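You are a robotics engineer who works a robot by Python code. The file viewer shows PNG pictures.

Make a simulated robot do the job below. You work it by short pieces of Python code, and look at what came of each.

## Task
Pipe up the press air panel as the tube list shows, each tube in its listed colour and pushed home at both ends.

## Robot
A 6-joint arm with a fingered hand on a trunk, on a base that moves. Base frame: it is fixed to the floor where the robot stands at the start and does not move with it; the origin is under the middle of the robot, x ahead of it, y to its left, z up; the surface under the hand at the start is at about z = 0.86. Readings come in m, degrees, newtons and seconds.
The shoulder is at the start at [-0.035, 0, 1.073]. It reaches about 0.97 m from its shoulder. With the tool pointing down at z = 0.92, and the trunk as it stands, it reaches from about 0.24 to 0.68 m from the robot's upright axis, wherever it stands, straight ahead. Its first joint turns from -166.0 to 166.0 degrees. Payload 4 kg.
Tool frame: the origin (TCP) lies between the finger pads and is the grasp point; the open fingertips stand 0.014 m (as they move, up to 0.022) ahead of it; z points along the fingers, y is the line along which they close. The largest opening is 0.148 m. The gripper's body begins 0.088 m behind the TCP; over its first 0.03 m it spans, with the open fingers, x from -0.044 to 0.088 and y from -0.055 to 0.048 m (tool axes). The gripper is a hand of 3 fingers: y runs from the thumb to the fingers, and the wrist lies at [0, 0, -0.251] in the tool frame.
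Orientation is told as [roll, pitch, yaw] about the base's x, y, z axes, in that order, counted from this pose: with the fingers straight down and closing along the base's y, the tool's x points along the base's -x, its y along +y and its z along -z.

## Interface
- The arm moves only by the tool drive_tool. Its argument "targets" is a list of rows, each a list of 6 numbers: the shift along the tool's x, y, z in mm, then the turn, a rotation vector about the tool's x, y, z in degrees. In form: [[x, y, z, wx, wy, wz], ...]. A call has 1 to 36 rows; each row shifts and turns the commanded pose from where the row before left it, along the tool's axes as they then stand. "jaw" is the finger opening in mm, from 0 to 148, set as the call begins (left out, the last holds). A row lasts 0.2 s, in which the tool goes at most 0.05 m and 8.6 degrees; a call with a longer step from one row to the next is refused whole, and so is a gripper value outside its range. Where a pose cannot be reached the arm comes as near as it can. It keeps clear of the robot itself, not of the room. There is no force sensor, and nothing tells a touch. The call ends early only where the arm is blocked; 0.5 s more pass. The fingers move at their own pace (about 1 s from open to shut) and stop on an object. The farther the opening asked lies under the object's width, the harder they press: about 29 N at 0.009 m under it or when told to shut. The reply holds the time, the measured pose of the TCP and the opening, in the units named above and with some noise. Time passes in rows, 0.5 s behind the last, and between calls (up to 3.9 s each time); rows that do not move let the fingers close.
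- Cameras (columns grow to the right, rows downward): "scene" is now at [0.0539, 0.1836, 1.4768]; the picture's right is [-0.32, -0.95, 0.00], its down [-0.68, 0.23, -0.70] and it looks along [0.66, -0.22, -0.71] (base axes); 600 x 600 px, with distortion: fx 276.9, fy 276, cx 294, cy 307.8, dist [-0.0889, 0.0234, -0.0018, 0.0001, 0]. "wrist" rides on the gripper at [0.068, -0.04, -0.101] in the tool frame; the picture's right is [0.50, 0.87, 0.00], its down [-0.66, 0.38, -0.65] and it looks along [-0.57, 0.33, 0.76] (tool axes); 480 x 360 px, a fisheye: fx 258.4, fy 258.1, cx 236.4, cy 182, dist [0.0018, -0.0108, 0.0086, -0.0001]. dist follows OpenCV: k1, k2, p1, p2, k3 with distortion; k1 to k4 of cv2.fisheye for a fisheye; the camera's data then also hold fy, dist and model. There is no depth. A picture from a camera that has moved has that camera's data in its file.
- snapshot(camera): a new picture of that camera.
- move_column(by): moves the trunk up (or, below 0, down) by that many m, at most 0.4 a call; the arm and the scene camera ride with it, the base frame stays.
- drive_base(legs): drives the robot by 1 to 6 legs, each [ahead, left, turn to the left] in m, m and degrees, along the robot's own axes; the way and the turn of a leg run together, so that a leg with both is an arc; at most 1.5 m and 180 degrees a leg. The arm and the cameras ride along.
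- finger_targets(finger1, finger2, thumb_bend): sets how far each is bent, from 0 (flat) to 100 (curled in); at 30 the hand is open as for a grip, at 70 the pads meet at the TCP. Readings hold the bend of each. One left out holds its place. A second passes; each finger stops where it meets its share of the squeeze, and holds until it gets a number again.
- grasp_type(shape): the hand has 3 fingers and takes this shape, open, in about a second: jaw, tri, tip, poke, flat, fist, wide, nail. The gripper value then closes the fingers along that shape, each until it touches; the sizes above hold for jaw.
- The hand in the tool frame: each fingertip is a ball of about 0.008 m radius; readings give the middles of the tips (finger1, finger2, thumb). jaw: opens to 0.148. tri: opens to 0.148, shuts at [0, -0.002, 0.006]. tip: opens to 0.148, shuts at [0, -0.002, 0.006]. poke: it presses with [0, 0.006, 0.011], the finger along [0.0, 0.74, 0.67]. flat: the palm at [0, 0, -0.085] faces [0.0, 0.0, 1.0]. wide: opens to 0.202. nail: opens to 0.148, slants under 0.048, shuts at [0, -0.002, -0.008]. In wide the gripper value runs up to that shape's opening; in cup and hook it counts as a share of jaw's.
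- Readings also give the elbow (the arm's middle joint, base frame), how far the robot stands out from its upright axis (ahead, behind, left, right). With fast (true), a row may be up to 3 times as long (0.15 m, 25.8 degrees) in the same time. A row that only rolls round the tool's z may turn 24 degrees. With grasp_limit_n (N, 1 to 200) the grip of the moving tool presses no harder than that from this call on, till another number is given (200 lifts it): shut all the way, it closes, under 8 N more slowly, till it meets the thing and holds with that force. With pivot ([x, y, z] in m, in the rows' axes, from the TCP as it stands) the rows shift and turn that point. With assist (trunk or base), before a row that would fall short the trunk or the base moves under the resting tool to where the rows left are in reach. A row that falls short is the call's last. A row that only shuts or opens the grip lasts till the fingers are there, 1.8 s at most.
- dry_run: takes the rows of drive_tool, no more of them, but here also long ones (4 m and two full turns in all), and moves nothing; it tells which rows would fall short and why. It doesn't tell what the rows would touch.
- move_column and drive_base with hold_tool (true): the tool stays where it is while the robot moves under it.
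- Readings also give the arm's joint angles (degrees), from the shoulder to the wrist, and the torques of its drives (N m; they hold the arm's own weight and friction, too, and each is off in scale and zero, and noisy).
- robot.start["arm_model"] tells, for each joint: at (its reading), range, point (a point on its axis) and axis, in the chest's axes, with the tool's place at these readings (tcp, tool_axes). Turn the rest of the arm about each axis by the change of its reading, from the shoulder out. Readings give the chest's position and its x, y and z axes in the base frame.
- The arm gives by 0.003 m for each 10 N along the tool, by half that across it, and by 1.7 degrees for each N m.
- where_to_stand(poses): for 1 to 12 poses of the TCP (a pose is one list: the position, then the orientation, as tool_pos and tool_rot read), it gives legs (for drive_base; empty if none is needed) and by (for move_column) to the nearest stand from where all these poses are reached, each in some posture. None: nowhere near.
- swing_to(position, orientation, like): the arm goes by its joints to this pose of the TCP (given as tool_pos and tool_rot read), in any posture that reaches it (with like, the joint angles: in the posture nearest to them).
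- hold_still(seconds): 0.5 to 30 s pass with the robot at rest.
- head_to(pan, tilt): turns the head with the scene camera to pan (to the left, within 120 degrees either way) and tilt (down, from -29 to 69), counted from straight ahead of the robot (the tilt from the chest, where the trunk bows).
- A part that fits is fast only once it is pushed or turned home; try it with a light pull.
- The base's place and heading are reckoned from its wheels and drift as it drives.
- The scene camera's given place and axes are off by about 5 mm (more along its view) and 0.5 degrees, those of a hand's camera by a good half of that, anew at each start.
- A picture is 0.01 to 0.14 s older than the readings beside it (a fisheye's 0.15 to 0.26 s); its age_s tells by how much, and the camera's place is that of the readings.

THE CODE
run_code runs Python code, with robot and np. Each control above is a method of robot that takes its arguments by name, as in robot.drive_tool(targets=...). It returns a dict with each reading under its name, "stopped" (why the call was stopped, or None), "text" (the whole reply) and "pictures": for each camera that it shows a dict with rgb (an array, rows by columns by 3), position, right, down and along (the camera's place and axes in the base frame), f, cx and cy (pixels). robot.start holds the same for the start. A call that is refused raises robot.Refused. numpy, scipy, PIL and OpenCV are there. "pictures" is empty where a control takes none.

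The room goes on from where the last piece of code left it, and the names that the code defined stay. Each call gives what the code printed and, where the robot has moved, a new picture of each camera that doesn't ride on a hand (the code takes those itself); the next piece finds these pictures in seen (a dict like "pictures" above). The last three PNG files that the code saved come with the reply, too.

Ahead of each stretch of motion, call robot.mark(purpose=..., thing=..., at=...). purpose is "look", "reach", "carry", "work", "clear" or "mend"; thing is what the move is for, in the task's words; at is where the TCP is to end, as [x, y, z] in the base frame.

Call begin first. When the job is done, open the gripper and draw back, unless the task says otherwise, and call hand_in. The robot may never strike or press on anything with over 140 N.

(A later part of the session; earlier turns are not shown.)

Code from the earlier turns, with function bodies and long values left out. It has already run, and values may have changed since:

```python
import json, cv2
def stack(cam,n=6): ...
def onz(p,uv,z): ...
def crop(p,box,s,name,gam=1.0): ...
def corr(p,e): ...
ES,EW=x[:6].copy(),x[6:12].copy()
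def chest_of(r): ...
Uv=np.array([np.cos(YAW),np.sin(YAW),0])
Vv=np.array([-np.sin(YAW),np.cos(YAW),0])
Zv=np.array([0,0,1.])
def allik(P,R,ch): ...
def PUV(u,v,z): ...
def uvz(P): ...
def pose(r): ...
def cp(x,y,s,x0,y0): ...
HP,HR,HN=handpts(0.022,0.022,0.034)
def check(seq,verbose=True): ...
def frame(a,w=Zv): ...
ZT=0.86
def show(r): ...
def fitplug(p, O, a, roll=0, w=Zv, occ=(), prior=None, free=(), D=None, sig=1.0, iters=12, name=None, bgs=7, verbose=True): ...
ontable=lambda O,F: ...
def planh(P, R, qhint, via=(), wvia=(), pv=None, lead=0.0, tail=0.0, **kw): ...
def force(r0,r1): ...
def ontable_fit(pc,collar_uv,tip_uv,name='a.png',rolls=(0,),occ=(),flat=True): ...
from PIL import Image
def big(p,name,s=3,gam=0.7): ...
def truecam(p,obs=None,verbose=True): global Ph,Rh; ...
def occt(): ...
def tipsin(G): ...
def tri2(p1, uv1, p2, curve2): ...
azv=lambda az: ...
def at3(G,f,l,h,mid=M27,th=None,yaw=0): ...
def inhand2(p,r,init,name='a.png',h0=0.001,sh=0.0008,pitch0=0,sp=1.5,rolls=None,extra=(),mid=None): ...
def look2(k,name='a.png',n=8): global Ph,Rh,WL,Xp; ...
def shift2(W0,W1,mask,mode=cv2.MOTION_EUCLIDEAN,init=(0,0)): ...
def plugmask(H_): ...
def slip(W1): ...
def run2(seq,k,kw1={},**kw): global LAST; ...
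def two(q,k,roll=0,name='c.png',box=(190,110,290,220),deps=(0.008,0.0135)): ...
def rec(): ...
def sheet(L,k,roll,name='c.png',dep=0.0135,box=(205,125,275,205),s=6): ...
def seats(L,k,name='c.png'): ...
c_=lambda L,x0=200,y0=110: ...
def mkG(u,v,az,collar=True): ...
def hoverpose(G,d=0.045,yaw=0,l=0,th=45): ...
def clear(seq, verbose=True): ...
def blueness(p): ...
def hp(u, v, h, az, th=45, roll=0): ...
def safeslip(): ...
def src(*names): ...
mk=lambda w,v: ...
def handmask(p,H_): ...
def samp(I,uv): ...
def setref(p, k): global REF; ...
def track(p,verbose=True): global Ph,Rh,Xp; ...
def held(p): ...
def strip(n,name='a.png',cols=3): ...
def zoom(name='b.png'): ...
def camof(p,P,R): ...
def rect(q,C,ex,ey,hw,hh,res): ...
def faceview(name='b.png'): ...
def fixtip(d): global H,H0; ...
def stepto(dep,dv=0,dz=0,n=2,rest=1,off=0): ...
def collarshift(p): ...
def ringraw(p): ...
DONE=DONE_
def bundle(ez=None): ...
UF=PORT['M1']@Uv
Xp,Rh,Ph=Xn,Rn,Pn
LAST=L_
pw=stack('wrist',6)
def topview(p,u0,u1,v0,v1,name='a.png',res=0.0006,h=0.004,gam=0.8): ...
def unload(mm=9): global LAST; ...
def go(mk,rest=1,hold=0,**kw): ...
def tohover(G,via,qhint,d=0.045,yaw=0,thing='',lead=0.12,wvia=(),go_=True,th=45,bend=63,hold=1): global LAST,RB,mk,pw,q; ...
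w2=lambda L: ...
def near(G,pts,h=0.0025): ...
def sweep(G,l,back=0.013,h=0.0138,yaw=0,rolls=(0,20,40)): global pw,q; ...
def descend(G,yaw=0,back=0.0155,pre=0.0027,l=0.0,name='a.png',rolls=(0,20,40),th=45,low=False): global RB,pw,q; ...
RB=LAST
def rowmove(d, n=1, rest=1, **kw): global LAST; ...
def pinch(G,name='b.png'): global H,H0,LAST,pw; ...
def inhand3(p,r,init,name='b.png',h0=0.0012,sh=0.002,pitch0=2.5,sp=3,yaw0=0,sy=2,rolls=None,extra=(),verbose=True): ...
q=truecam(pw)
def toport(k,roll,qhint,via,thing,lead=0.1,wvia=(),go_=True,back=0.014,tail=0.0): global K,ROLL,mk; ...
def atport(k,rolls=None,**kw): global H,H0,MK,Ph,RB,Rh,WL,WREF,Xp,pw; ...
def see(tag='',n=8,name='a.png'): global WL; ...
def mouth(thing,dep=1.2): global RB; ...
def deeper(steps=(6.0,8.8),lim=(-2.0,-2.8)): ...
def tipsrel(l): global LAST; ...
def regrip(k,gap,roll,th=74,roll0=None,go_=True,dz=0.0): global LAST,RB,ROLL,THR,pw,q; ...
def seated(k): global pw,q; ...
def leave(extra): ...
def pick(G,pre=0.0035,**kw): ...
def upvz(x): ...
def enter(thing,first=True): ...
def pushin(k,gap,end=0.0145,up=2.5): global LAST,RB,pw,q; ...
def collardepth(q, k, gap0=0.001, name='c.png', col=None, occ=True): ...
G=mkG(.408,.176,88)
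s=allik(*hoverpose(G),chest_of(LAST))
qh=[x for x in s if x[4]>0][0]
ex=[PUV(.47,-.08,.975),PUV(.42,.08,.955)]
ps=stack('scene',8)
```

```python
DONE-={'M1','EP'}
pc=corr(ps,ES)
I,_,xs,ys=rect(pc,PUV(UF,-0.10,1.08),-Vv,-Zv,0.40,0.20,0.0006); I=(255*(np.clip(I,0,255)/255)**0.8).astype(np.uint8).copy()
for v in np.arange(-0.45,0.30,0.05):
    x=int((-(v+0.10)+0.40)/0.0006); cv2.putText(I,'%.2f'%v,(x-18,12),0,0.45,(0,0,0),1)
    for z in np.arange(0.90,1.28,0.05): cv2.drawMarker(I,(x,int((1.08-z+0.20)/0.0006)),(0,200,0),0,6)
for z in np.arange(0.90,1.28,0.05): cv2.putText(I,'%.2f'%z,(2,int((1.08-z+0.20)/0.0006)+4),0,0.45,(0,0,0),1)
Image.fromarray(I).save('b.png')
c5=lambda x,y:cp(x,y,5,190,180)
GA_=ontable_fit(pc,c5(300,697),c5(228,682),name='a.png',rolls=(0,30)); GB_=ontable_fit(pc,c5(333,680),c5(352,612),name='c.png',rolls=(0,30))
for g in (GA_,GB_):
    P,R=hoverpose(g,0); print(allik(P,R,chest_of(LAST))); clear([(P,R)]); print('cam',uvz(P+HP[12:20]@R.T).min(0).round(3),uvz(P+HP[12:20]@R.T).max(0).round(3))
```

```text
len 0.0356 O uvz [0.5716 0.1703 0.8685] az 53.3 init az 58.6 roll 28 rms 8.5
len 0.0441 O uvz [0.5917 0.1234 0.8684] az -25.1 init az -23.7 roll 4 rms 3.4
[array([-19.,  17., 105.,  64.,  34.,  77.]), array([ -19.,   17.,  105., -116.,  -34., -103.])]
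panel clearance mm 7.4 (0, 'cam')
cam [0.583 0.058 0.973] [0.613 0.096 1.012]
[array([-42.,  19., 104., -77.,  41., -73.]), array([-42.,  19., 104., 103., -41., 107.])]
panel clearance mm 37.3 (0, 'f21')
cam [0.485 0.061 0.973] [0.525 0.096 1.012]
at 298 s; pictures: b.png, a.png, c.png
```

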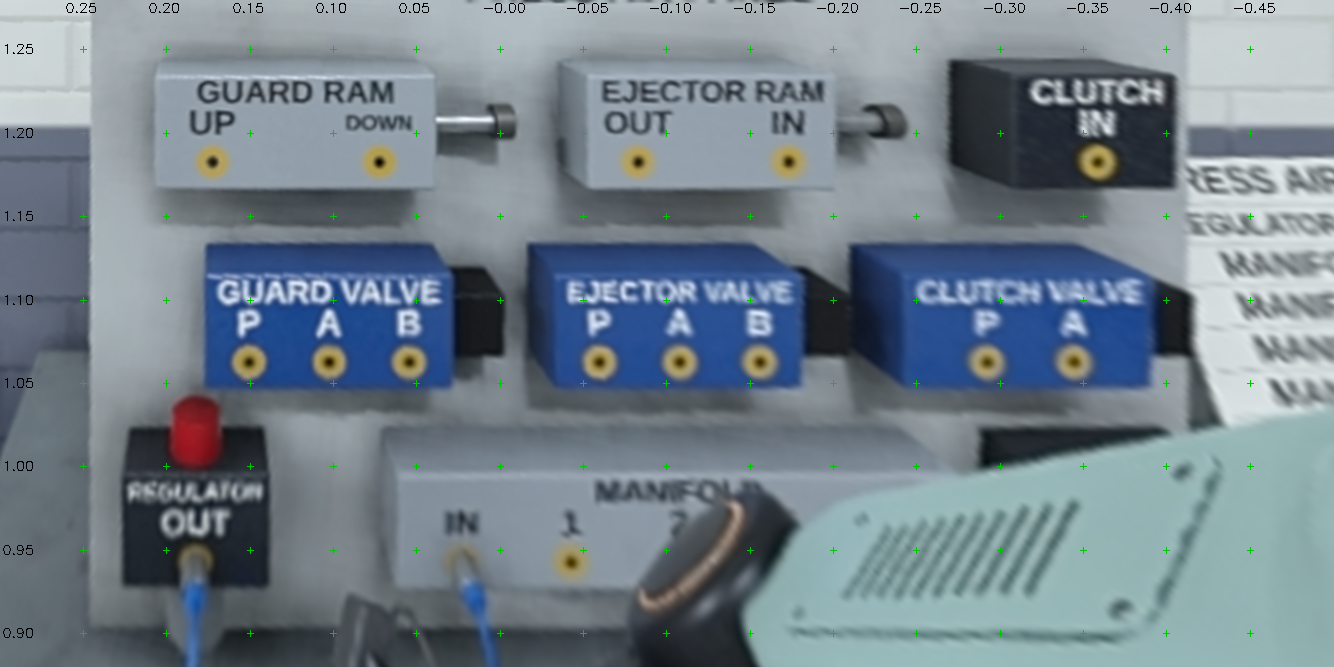

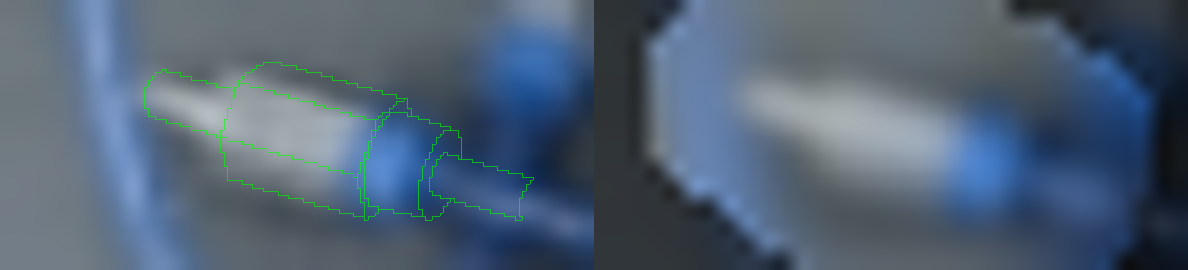

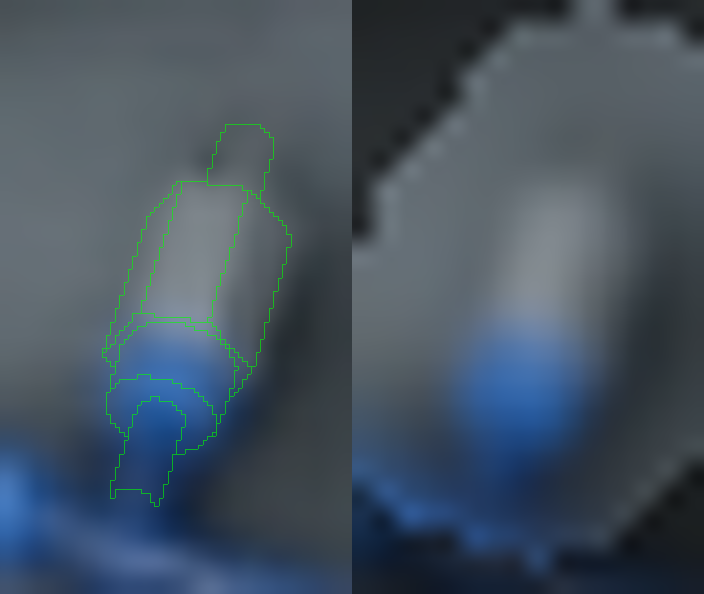

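```python
def rehover(G,via,qhint,thing,purpose='reach',d=0.045,yaw=0,th=45,lead=0.1):
    global pw,q,RB
    P,R=hoverpose(G,d,yaw,th=th); mk=lambda w,v: planh(P,R,np.array(qhint,float),via=via,lead=lead,w=w,v=v)
    seq=mk(7.5,0.04)
    if not check(seq,False) or clear(seq,False)<0.004: check(seq); clear(seq); raise RuntimeError('check')
    robot.mark(purpose=purpose,thing=thing,at=hoverpose(G,0,yaw,th=th)[0].tolist()); go(mk,rest=2); RB=LAST
    pw=stack('wrist',8); big(pw,'w.png',2); q=truecam(pw)
G=dict(GA_); G['a']=azv(55)
rehover(G,[PUV(.46,.125,.925)],[-19,12,108,60,34,77],'blue tube 2 (pulled out)','mend')
```

```text
t 300.6 err mm [ 0.4 -0.2 -0. ] deg 0.15 q [-15.8, 12.0, 0.0, 105.5, 59.4, 39.5, 78.8]
rings [] true-read uvz mm [-1.3 -1.1 -0.1] deg 0.11
at 301 s; pictures: scene, w.png
```

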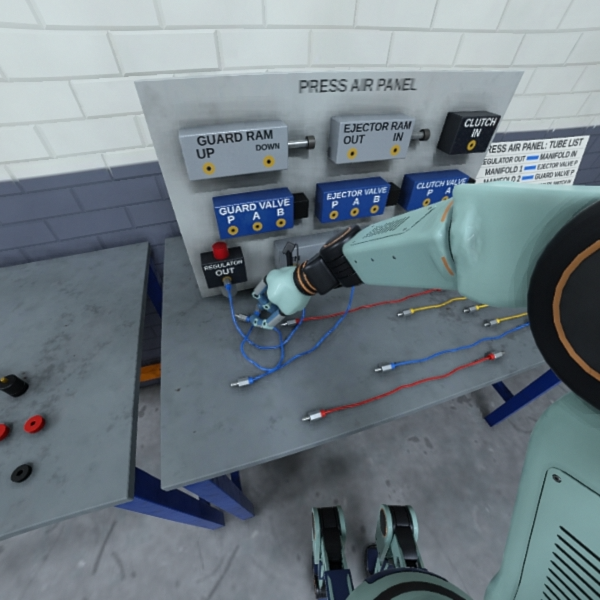

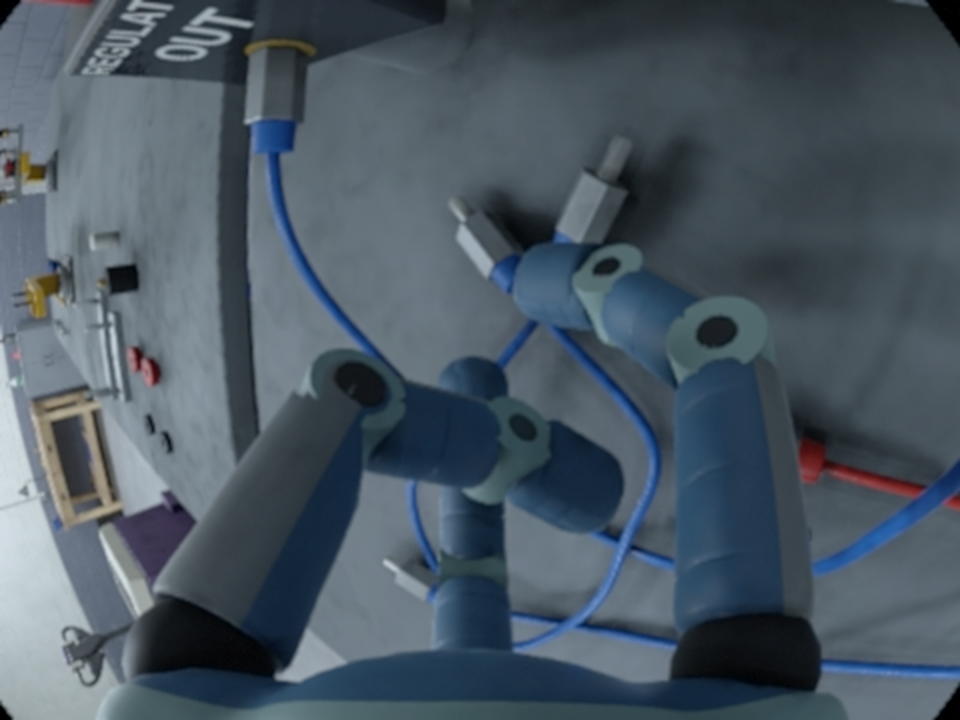

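```python
GB_=ontable_fit(q,w2([(570,252)])[0],w2([(622,143)])[0],occ=occt(),rolls=(0,20,40),name='b.png')
G=ontable_fit(q,w2([(516,282)])[0],w2([(455,203)])[0],occ=occt(),rolls=(0,20,40)); t=tipsin(G)
F=frame(G['a']); print('B front, rear, collar end in A frame',[((GB_['O']-GB_['a']*s-G['O'])@F*1000).round(1) for s in (0,0.0196,0.028,0.04)])
f=collardepth(q,'REG',occ=False,name='c.png')
```

```text
len 0.0379 O uvz [0.5898 0.1228 0.8688] az -23.4 init az -22.8 roll 62 rms 4.0
len 0.0381 O uvz [0.572  0.1717 0.868 ] az 49.2 init az 48.2 roll 39 rms 3.1
tips in plug frame (fwd,left,up) [[-47.7, -23.9, 34.0], [-52.1, 12.2, 33.2]] hand yaw vs plug 5.7
B front, rear, collar end in A frame [array([-25.4, -45.5,   0.2]), array([-31.2, -26.8,  -0.5]), array([-33.7, -18.8,  -0.8]), array([-37.3,  -7.3,  -1.3])]
REG gap mm 1.7 off [-0.   0.3] rms 5.3
at 301 s; pictures: b.png, a.png, c.png
```

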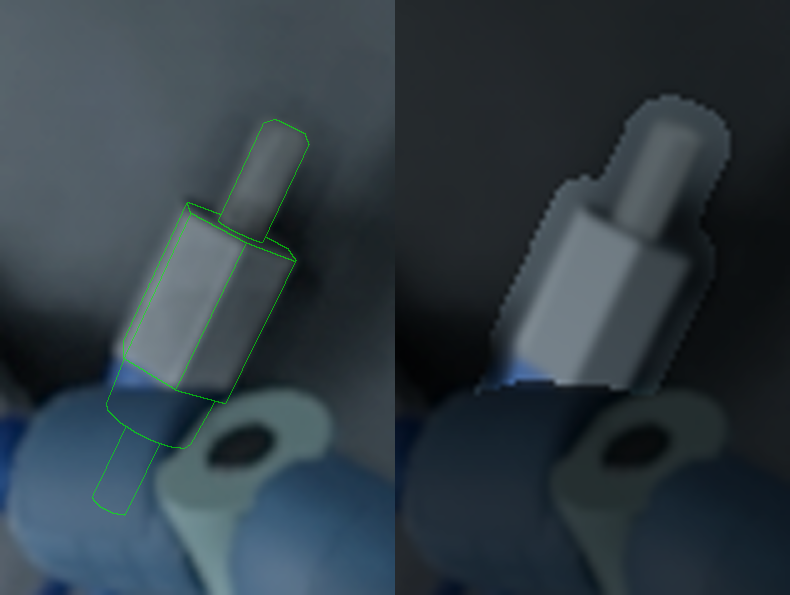

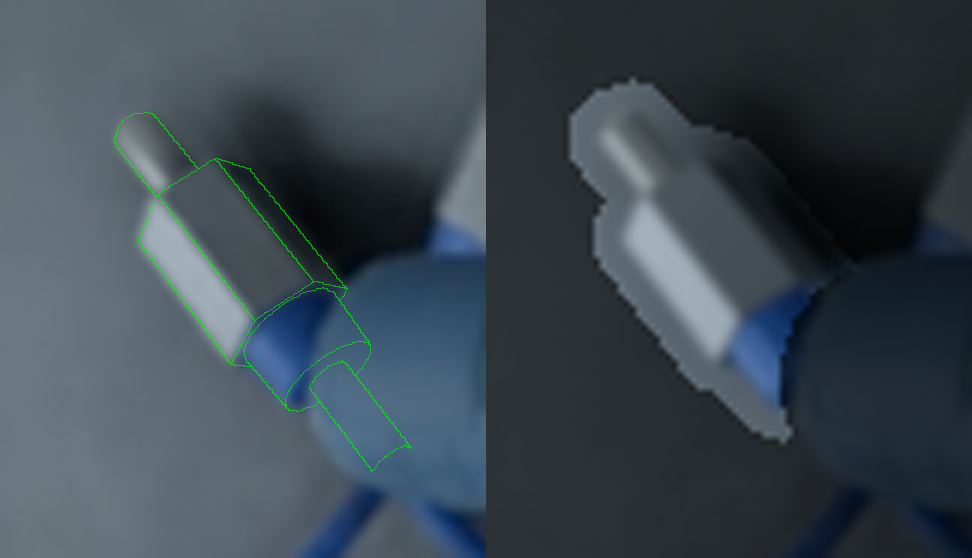

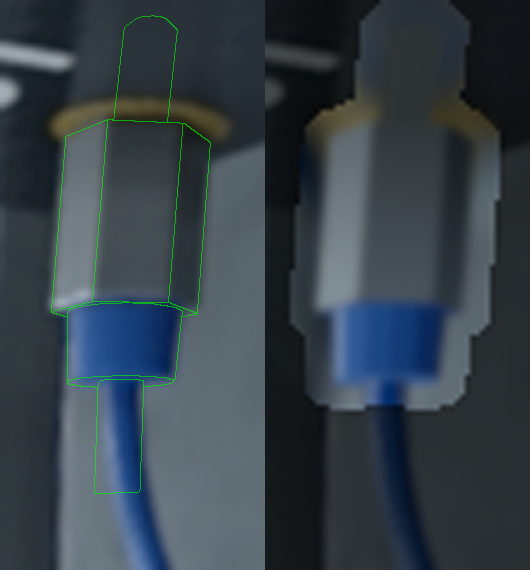

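```python
G=pick(G,pre=0.003); big(pw,'w.png',2)
```

```text
t 302.9 err mm [-2.  -1.3  9.5] deg 1.4 q [-21.0, 15.0, 0.0, 106.8, 66.0, 28.5, 77.6]
bench force [  2.2   0.5 -26.4]
rings [] true-read uvz mm [ 0.5 -1.5 -0.4] deg 0.25
len 0.0416 O uvz [0.5733 0.1716 0.8681] az 48.9 init az 48.5 roll 38 rms 4.4
tips in plug frame (fwd,left,up) [[-14.2, -18.2, 10.4], [-18.4, 18.1, 5.7]] hand yaw vs plug 0.4
NOT CLOSED
at 303 s; pictures: scene, a.png, w.png
```

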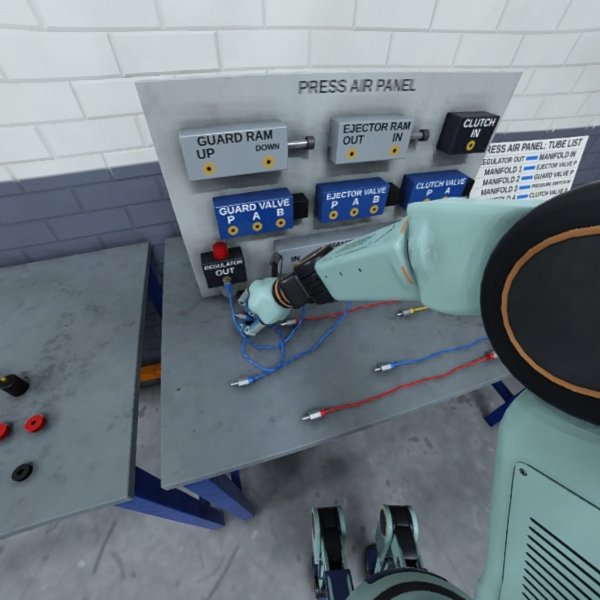

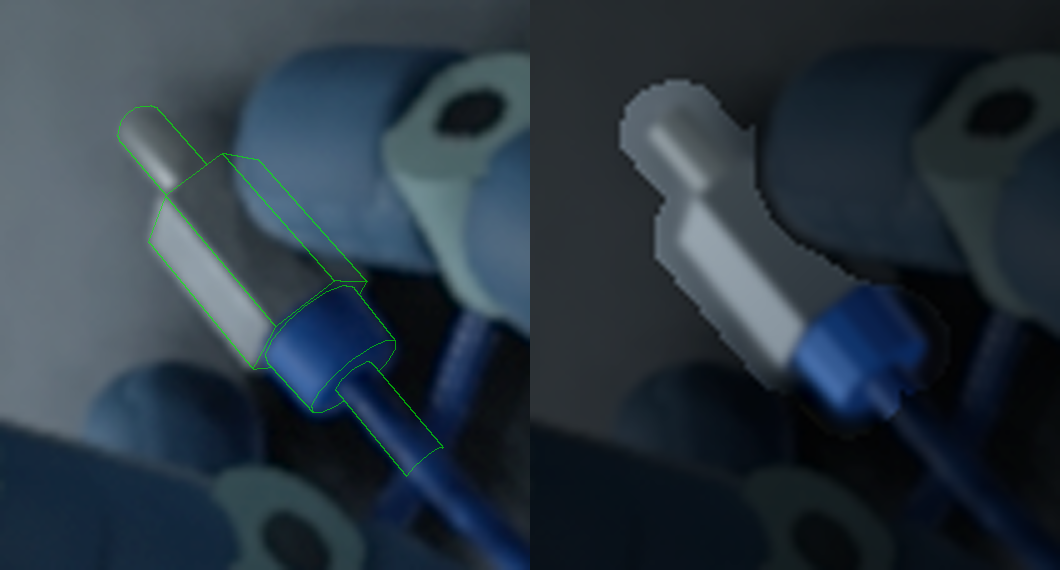

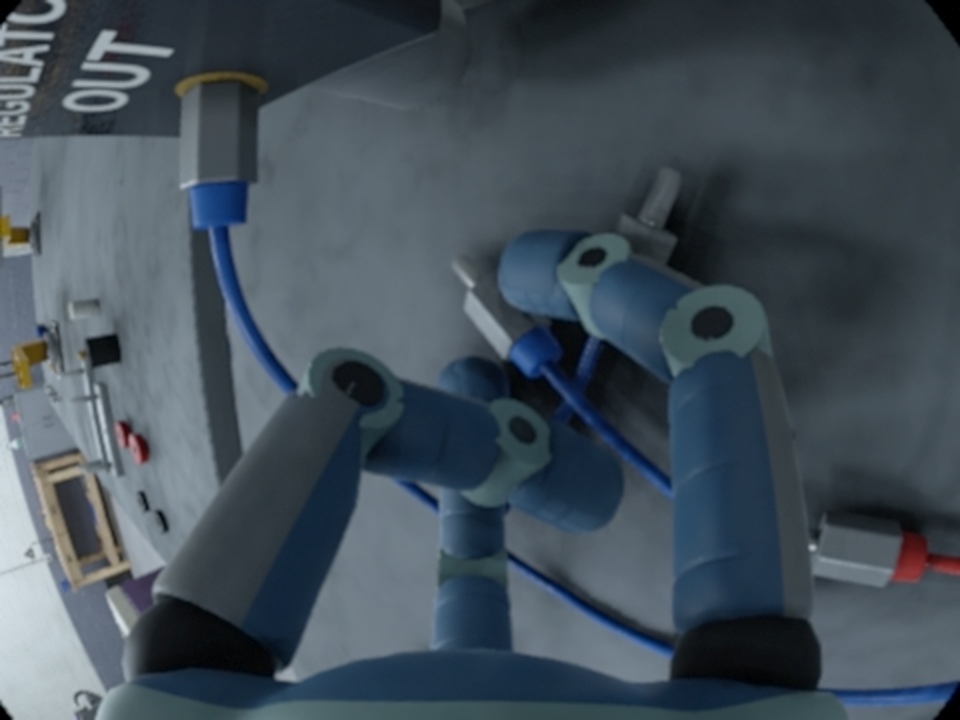

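```python
def rowsmove(ds,rest=1,**kw):
    global LAST
    R0_=pose(LAST)[1]; LAST=robot.drive_tool(targets=[np.r_[R0_.T@np.array(d)*1000,0,0,0].tolist() for d in ds]+[[0]*6]*rest,**kw)
    if LAST['stopped']: print('STOPPED',LAST['stopped'])
F=frame(G['a']); Lf=F[:,1]
rowsmove([Zv*0.0125+F[:,0]*0.003,Lf*0.007,Lf*0.008-Zv*0.001,Lf*0.008-Zv*0.0025,-Lf*0.004],rest=2)
print(force(RB,LAST)); pw=stack('wrist',8); big(pw,'w.png',2); q=truecam(pw)
```

```text
[-1.1  0.8 -4.1]
rings [] true-read uvz mm [ 0.8 -1.3  0.3] deg 0.21
at 305 s; pictures: scene, w.png
```

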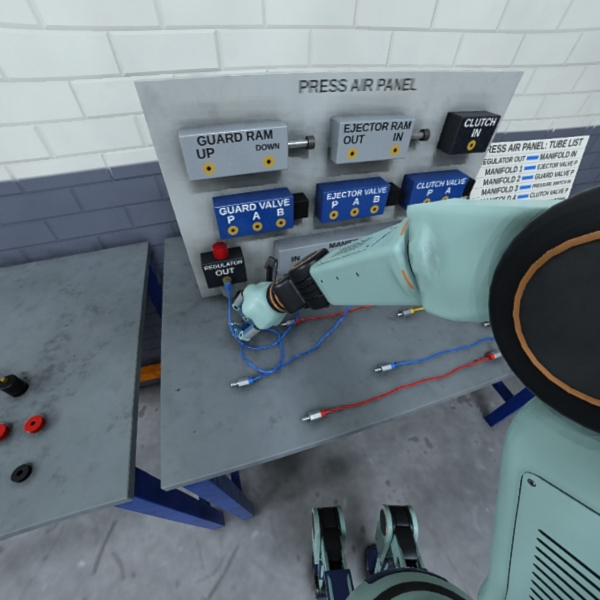

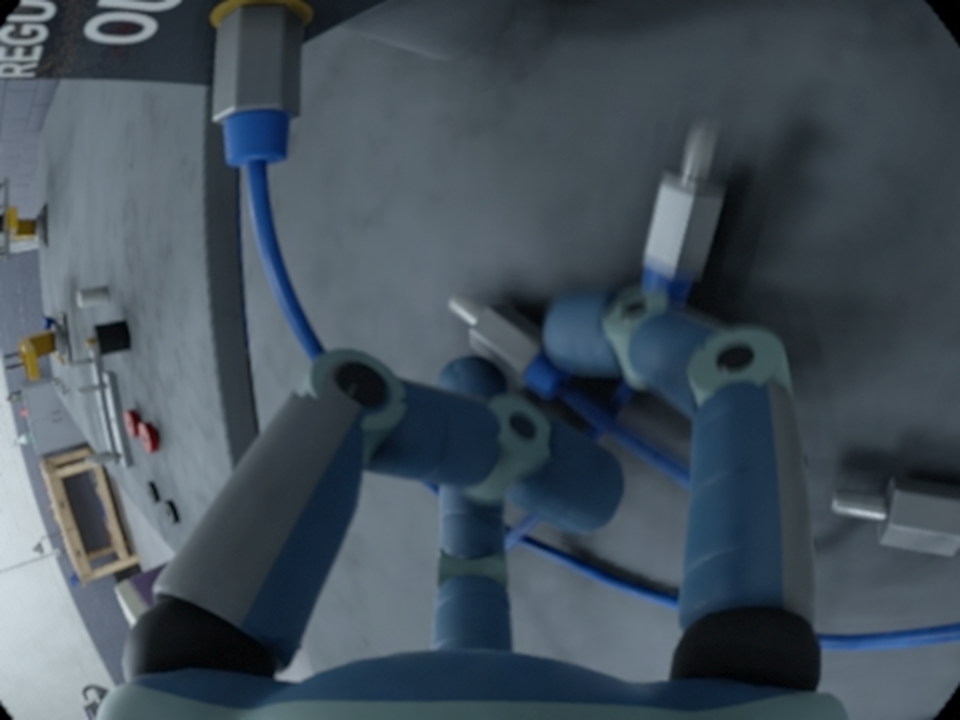

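```python
show(LAST); print(uvz(pose(LAST)[0])); pw=stack('wrist',8); big(pw,'w.png',2); q=truecam(pw); print((uvz(Ph+np.array(LAST['fingertips'])@Rh.T)-[0,0,ZT]).round(4))
```

```text
304.8 fingers [62.0, 63.0, 99.0] [[0.0131, 0.0223, 0.0038], [-0.0177, 0.0101, 0.006], [-0.0003, 0.0284, -0.0377]] 0.0298
[0.5531 0.1785 0.8879]
rings [] true-read uvz mm [ 0.8 -1.3  0.3] deg 0.21
[[0.5554 0.1588 0.0086]
 [0.5386 0.1866 0.0155]
 [0.5231 0.142  0.0334]]
at 305 s; pictures: w.png
```

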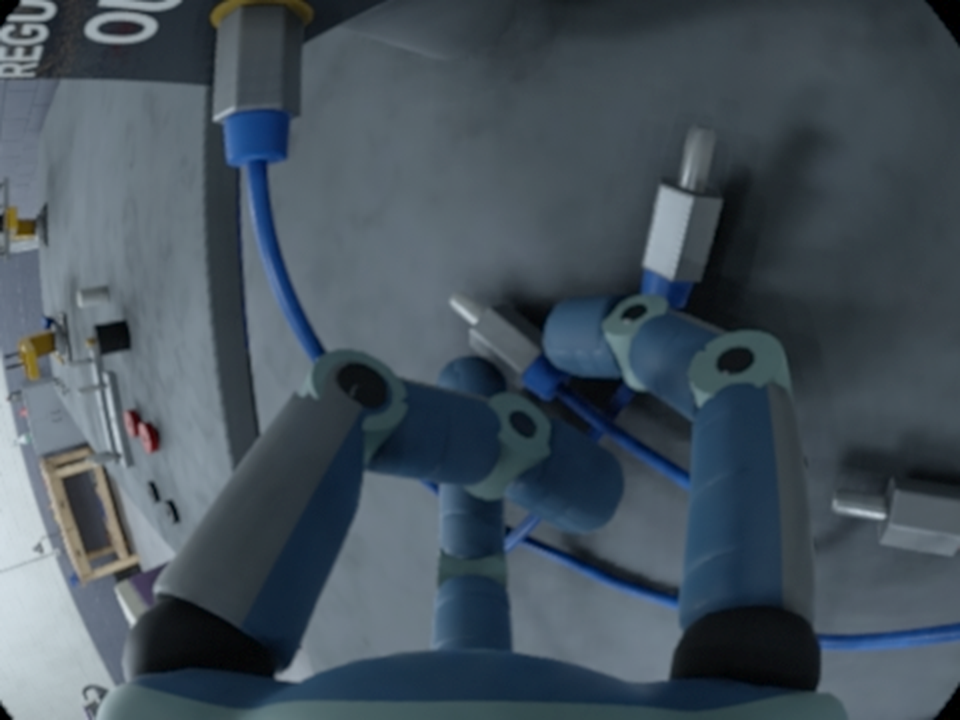

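```python
LAST=robot.finger_targets(finger1=63,finger2=63); show(LAST); print(force(RB,LAST)); pw=stack('wrist',8); big(pw,'w.png',2); q=truecam(pw)
```

```text
306.6 fingers [64.0, 63.0, 100.0] [[0.009, 0.0267, 0.0031], [-0.0177, 0.0101, 0.006], [-0.0003, 0.0284, -0.0377]] 0.0276
[ 1.7  4.5 -9.4]
rings [] true-read uvz mm [-1.2 -0.7 -2.5] deg 0.12
at 307 s; pictures: scene, w.png
```

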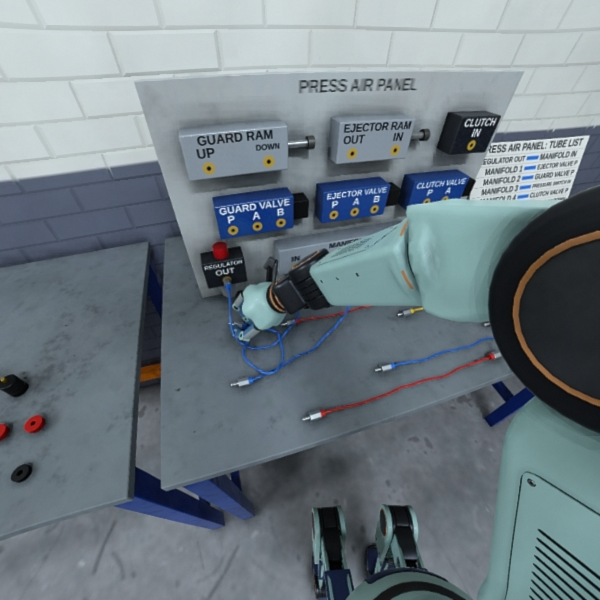

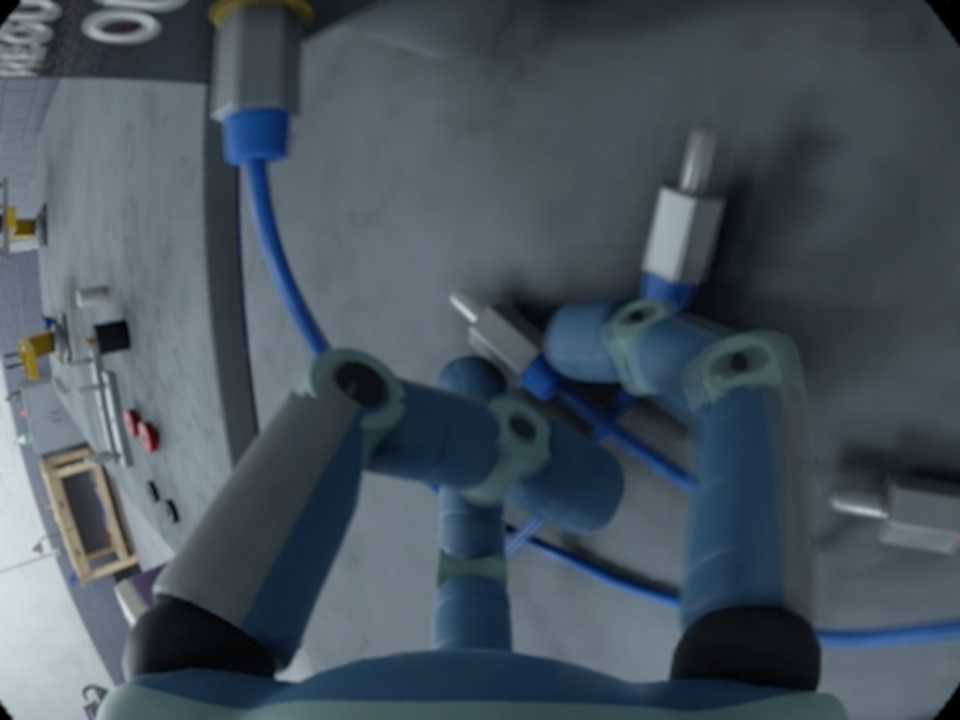

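```python
rowsmove([Zv*0.007-F[:,0]*0.003,Zv*0.010-F[:,0]*0.007],rest=2); show(LAST); print(force(RB,LAST)); pw=stack('wrist',6); big(pw,'w.png',2); q=truecam(pw)
```

```text
308.4 fingers [63.0, 63.0, 100.0] [[0.0175, 0.0121, 0.0056], [-0.0174, 0.0107, 0.0063], [0.0005, 0.0266, -0.0389]] 0.0355
[ 0.9  0.9 -1.5]
rings [] true-read uvz mm [2.2 0.1 2.1] deg 0.28
at 308 s; pictures: scene, w.png
```

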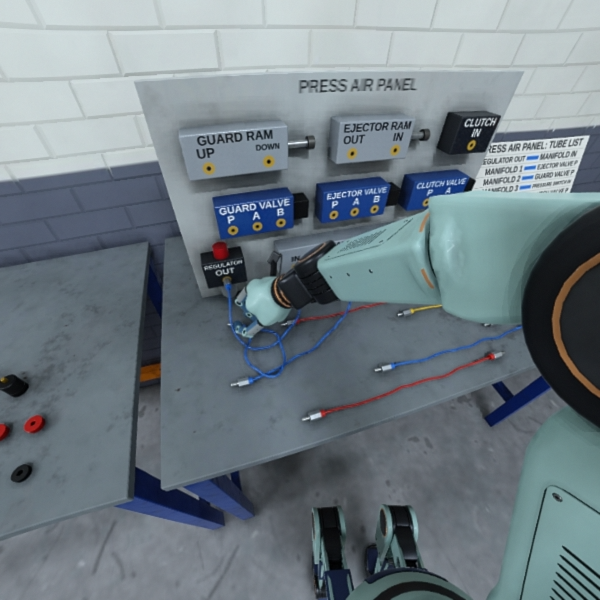

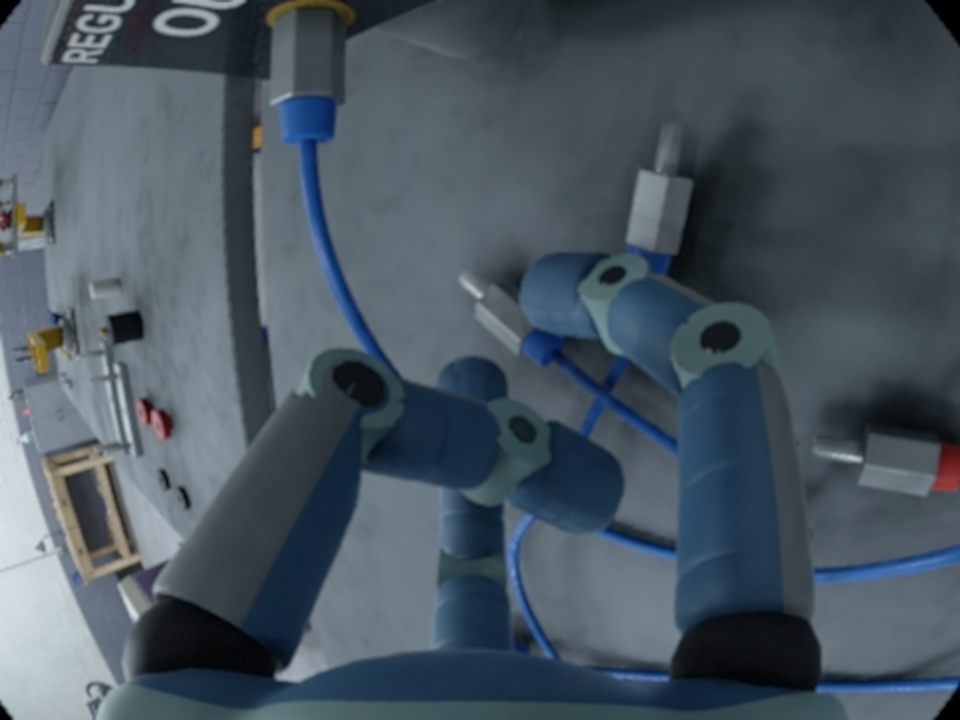

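```python
pw=stack('wrist',8); q=truecam(pw)
GB_=ontable_fit(q,w2([(648,272)])[0],w2([(671,127)])[0],occ=occt(),rolls=(0,20,40),name='b.png')
G=ontable_fit(q,w2([(555,355)])[0],w2([(466,279)])[0],occ=occt(),rolls=(0,20,40)); t=tipsin(G)
F=frame(G['a']); print('B front, rear, collar end in A frame',[((GB_['O']-GB_['a']*s-G['O'])@F*1000).round(1) for s in (0,0.0196,0.028,0.04)]); near(G,[(620,370),(605,400),(585,430),(520,540)],0.003)
P,R=hoverpose(G,0); print(allik(P,R,chest_of(LAST))); print('cam',uvz(P+HP[12:20]@R.T).min(0).round(3),uvz(P+HP[12:20]@R.T).max(0).round(3))
```

```text
rings [] true-read uvz mm [2.2 0.1 2.1] deg 0.28
len 0.0404 O uvz [0.5881 0.1349 0.8688] az -13.6 init az -10.0 roll -9 rms 3.8
len 0.0408 O uvz [0.5507 0.193  0.8681] az 57.9 init az 57.3 roll 34 rms 3.4
tips in plug frame (fwd,left,up) [[-27.9, -24.1, 24.2], [-21.2, 10.2, 24.7]] hand yaw vs plug -8.5
B front, rear, collar end in A frame [array([-29.3, -62.6,   0.4]), array([-35.5, -44. ,  -0.9]), array([-38.2, -36.1,  -1.4]), array([-42. , -24.7,  -2.2])]
neighbour in plug frame (fwd,left) mm [[-47.0, -8.0], [-48.0, 3.0], [-49.0, 16.0], [-55.0, 70.0]]
[array([-21.,  16., 106.,  64.,  35.,  75.]), array([ -21.,   16.,  106., -116.,  -35., -105.])]
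cam [0.568 0.082 0.973] [0.6   0.121 1.012]
at 308 s; pictures: b.png, a.png
```

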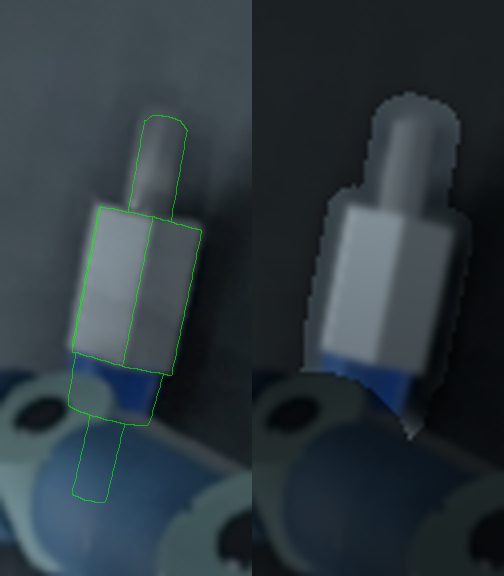

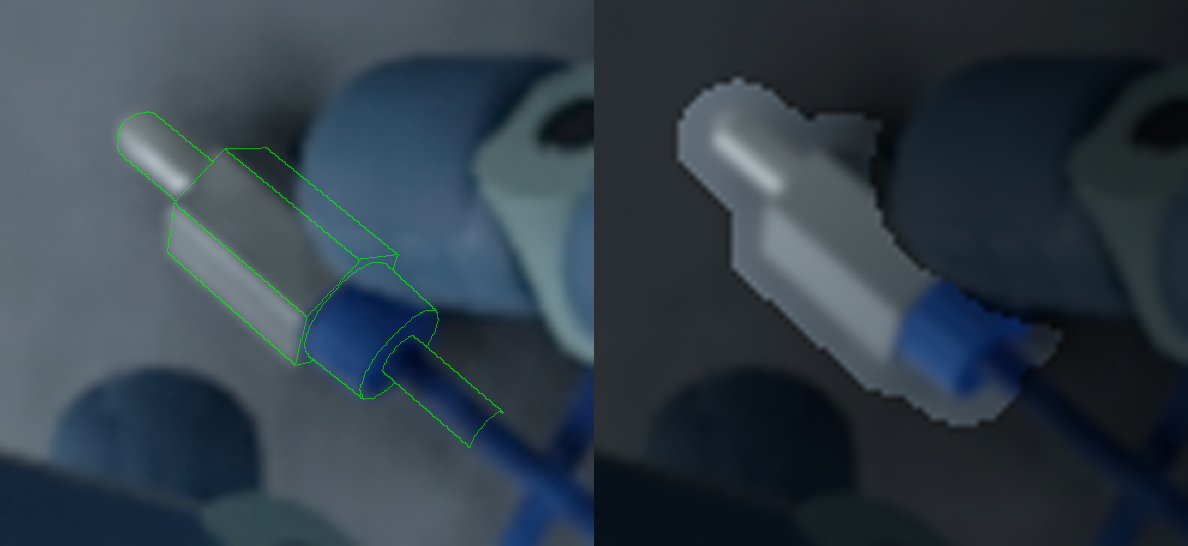

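```python
ps=stack('scene',10); pc=corr(ps,ES); crop(ps,(205,270,305,390),9,'a.png',0.7)
S=tri2(q,w2([(307,150),(315,220),(340,290),(375,350),(398,380)]),pc,[(228.5,292),(229.5,305),(230.5,320),(233,330),(240,341),(248,348)])
print(np.c_[uvz(S[:,:3])-[0,0,ZT],S[:,3]].round(4)); print(uvz(onz(q,w2([(600,535),(675,555)]),ZT+0.002)).round(3)); print((uvz(Ph+np.array(LAST['fingertips'])@Rh.T)-[0,0,ZT]).round(4))
```

```text
[[0.591  0.1865 0.0806 0.0073]
 [0.5757 0.1845 0.0803 0.    ]
 [0.5601 0.1866 0.0728 0.    ]
 [0.544  0.1894 0.061  0.0001]
 [0.534  0.1915 0.0518 0.0001]]
[[0.474 0.152 0.863]
 [0.475 0.125 0.863]]
[[0.5563 0.1568 0.0314]
 [0.5308 0.1807 0.0318]
 [0.5162 0.1362 0.0524]]
at 308 s; pictures: a.png
```

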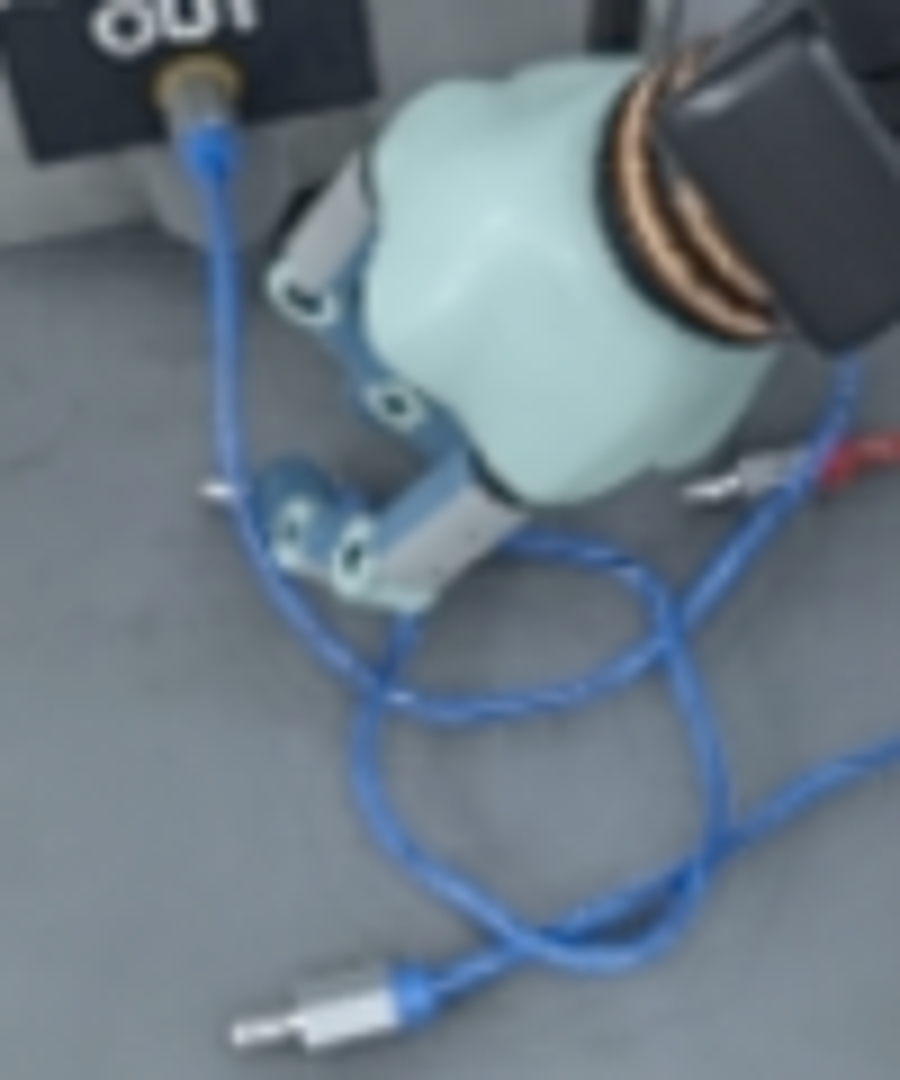

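```python
RB=LAST; G=pick(G,pre=0.003,low=True); big(pw,'w.png',2)
```

```text
t 310.3 err mm [2.9 0.4 4.9] deg 0.41 q [-21.1, 16.0, 0.0, 106.2, 63.6, 35.1, 73.9]
bench force [-1.7 -1.9 -6.1]
rings [] true-read uvz mm [-0.3 -2.1 -0.9] deg 0.2
len 0.0418 O uvz [0.5489 0.1934 0.869 ] az 58.6 init az 57.5 roll 26 rms 9.0
tips in plug frame (fwd,left,up) [[-18.5, -22.7, 1.4], [-16.2, 14.0, 0.5]] hand yaw vs plug -0.7
NOT CLOSED
at 311 s; pictures: scene, a.png, w.png
```

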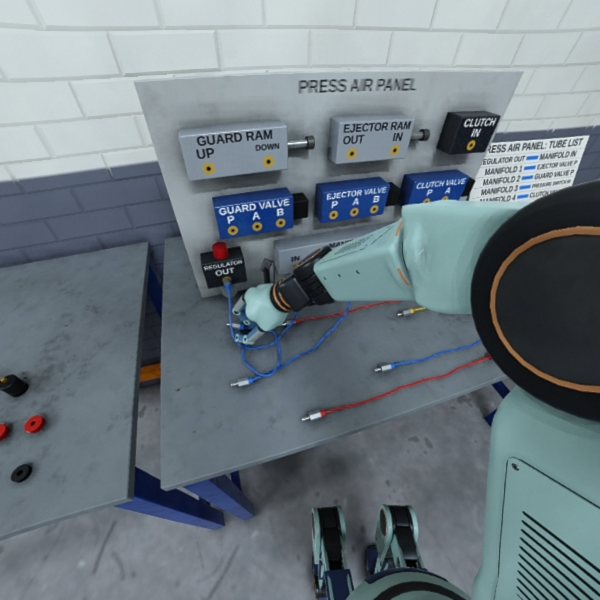

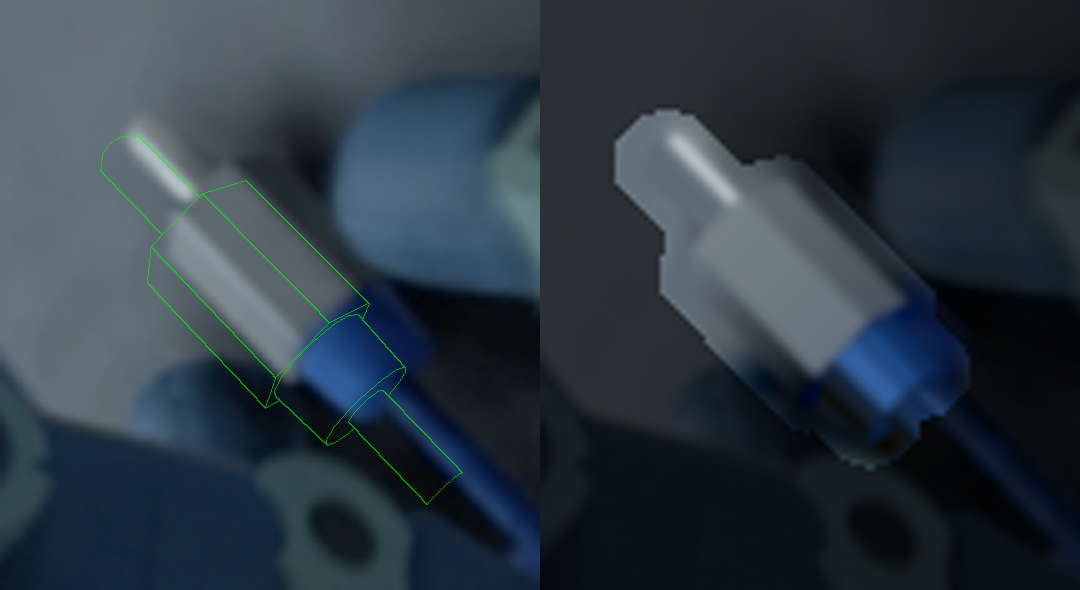

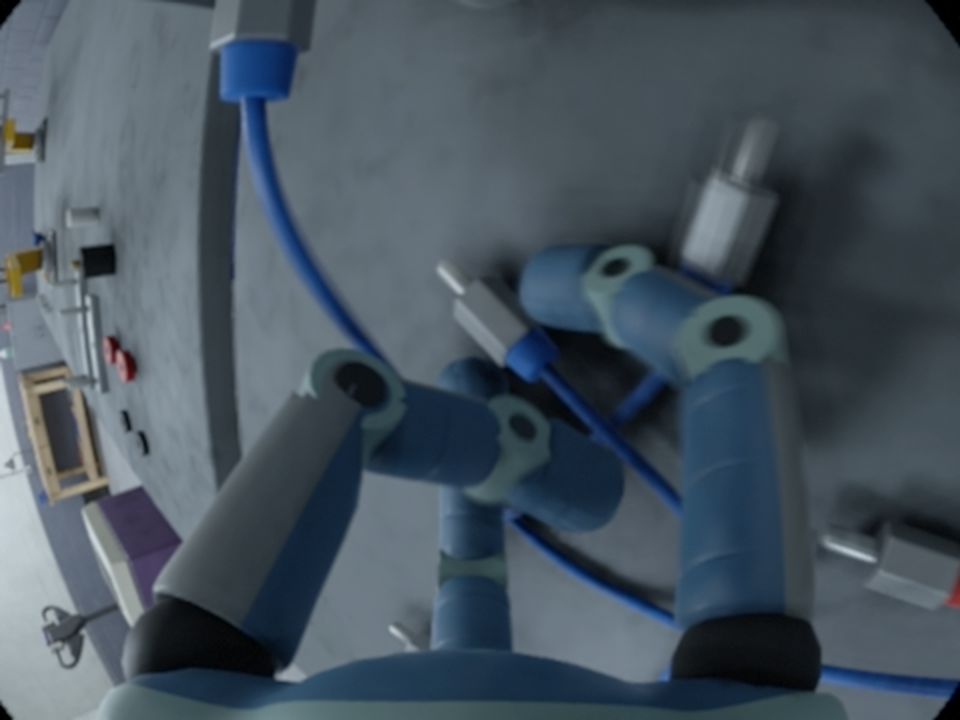

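```python
def ontable_fit(pc,collar_uv,tip_uv,name='a.png',rolls=(0,),occ=(),offs=(0,-0.002,0.002)):
    A=onz(pc,[collar_uv,tip_uv],ZT+0.007); a=A[1]-A[0]; L=np.linalg.norm(a); a/=L
    O=(A[0]+a*0.026+A[1]-a*0.014)/2; kw=dict(prior=ontable,occ=occ,verbose=False,bgs=5 if pc['model']!='fisheye' else 10); l=frame(a)[:,1]
    f=min([fitplug(pc,O+l*d,a,ro,iters=6,**kw) for ro in rolls for d in offs],key=lambda f:f['rms']); f=fitplug(pc,f['O'],f['a'],f['roll'],name=name,**kw)
    print('O uvz',uvz(f['O']),'az',round(np.degrees(np.arctan2(f['a']@Vv,f['a']@Uv)),1),'init az',round(np.degrees(np.arctan2(a@Vv,a@Uv)),1),'roll',round(f['roll']),'rms',round(f['rms'],1))
    return f
pw=stack('wrist',8); q=truecam(pw); G=ontable_fit(q,w2([(543,368)])[0],w2([(444,268)])[0],occ=occt(),rolls=(20,40)); t=tipsin(G); show(LAST); big(pw,'w.png',2)
```

```text
rings [] true-read uvz mm [-0.3 -2.1 -0.9] deg 0.2
O uvz [0.5525 0.1916 0.8682] az 59.6 init az 61.2 roll 27 rms 5.0
tips in plug frame (fwd,left,up) [[-19.2, -18.4, 1.0], [-16.2, 18.3, 0.3]] hand yaw vs plug -1.7
310.3 fingers [63.0, 63.0, 100.0] [[0.0194, 0.0118, 0.0047], [-0.0174, 0.0107, 0.0063], [-0.0002, 0.0281, -0.0378]] 0.0352
at 311 s; pictures: a.png, w.png
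```

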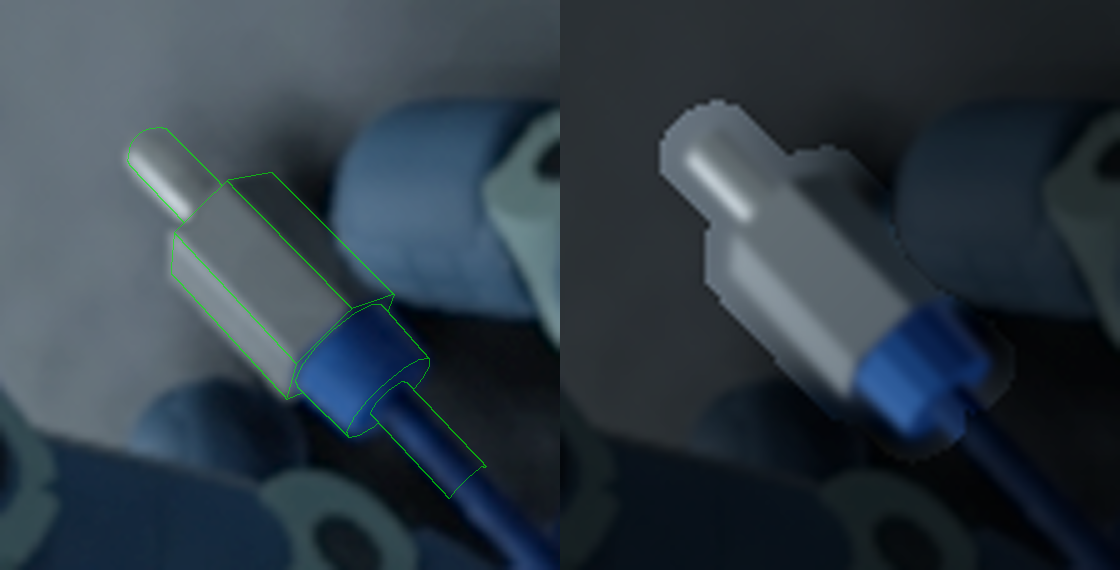

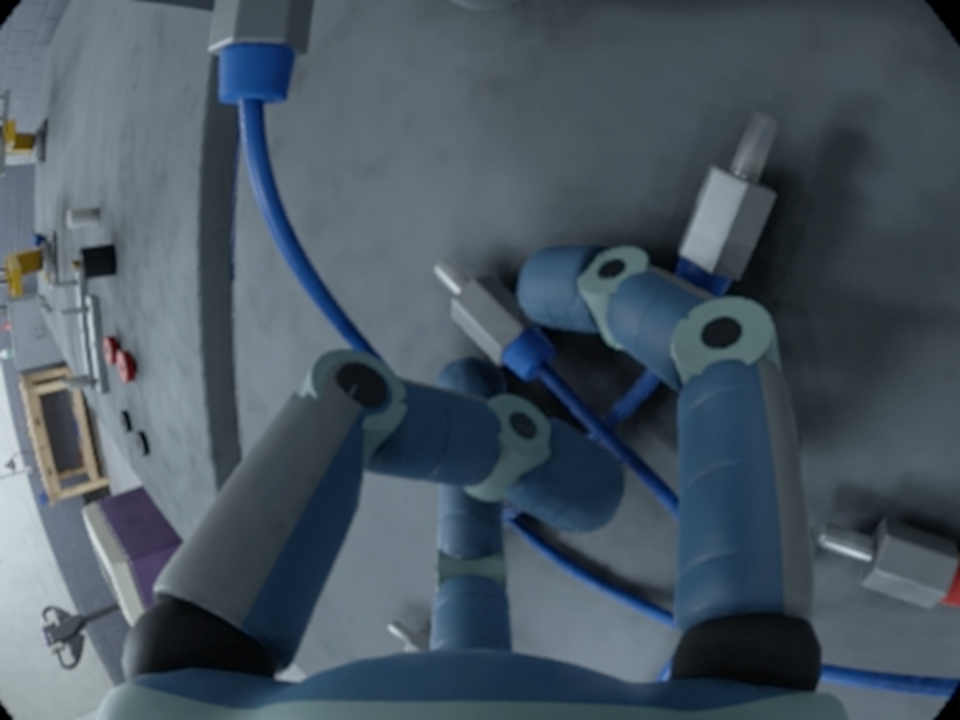

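```python
pinch(G); big(pw,'w.png',2)
```

```text
312.0 fingers [67.0, 66.0, 100.0] [[0.0129, 0.005, 0.0063], [-0.0135, 0.0065, 0.0063], [-0.0002, 0.0281, -0.0378]] 0.037
312.9 fingers [69.0, 67.0, 100.0] [[0.0117, 0.0014, 0.0055], [-0.0146, 0.0032, 0.0068], [-0.0008, 0.0272, -0.0392]] 0.0376
pinch in plug frame mm [-16.6   0.2   1.3] yaw,pitch [2.7 2.9] roll 18 tip(G) [34.9  2.7  4.2] rms 5.53
at 313 s; pictures: scene, b.png, w.png
```

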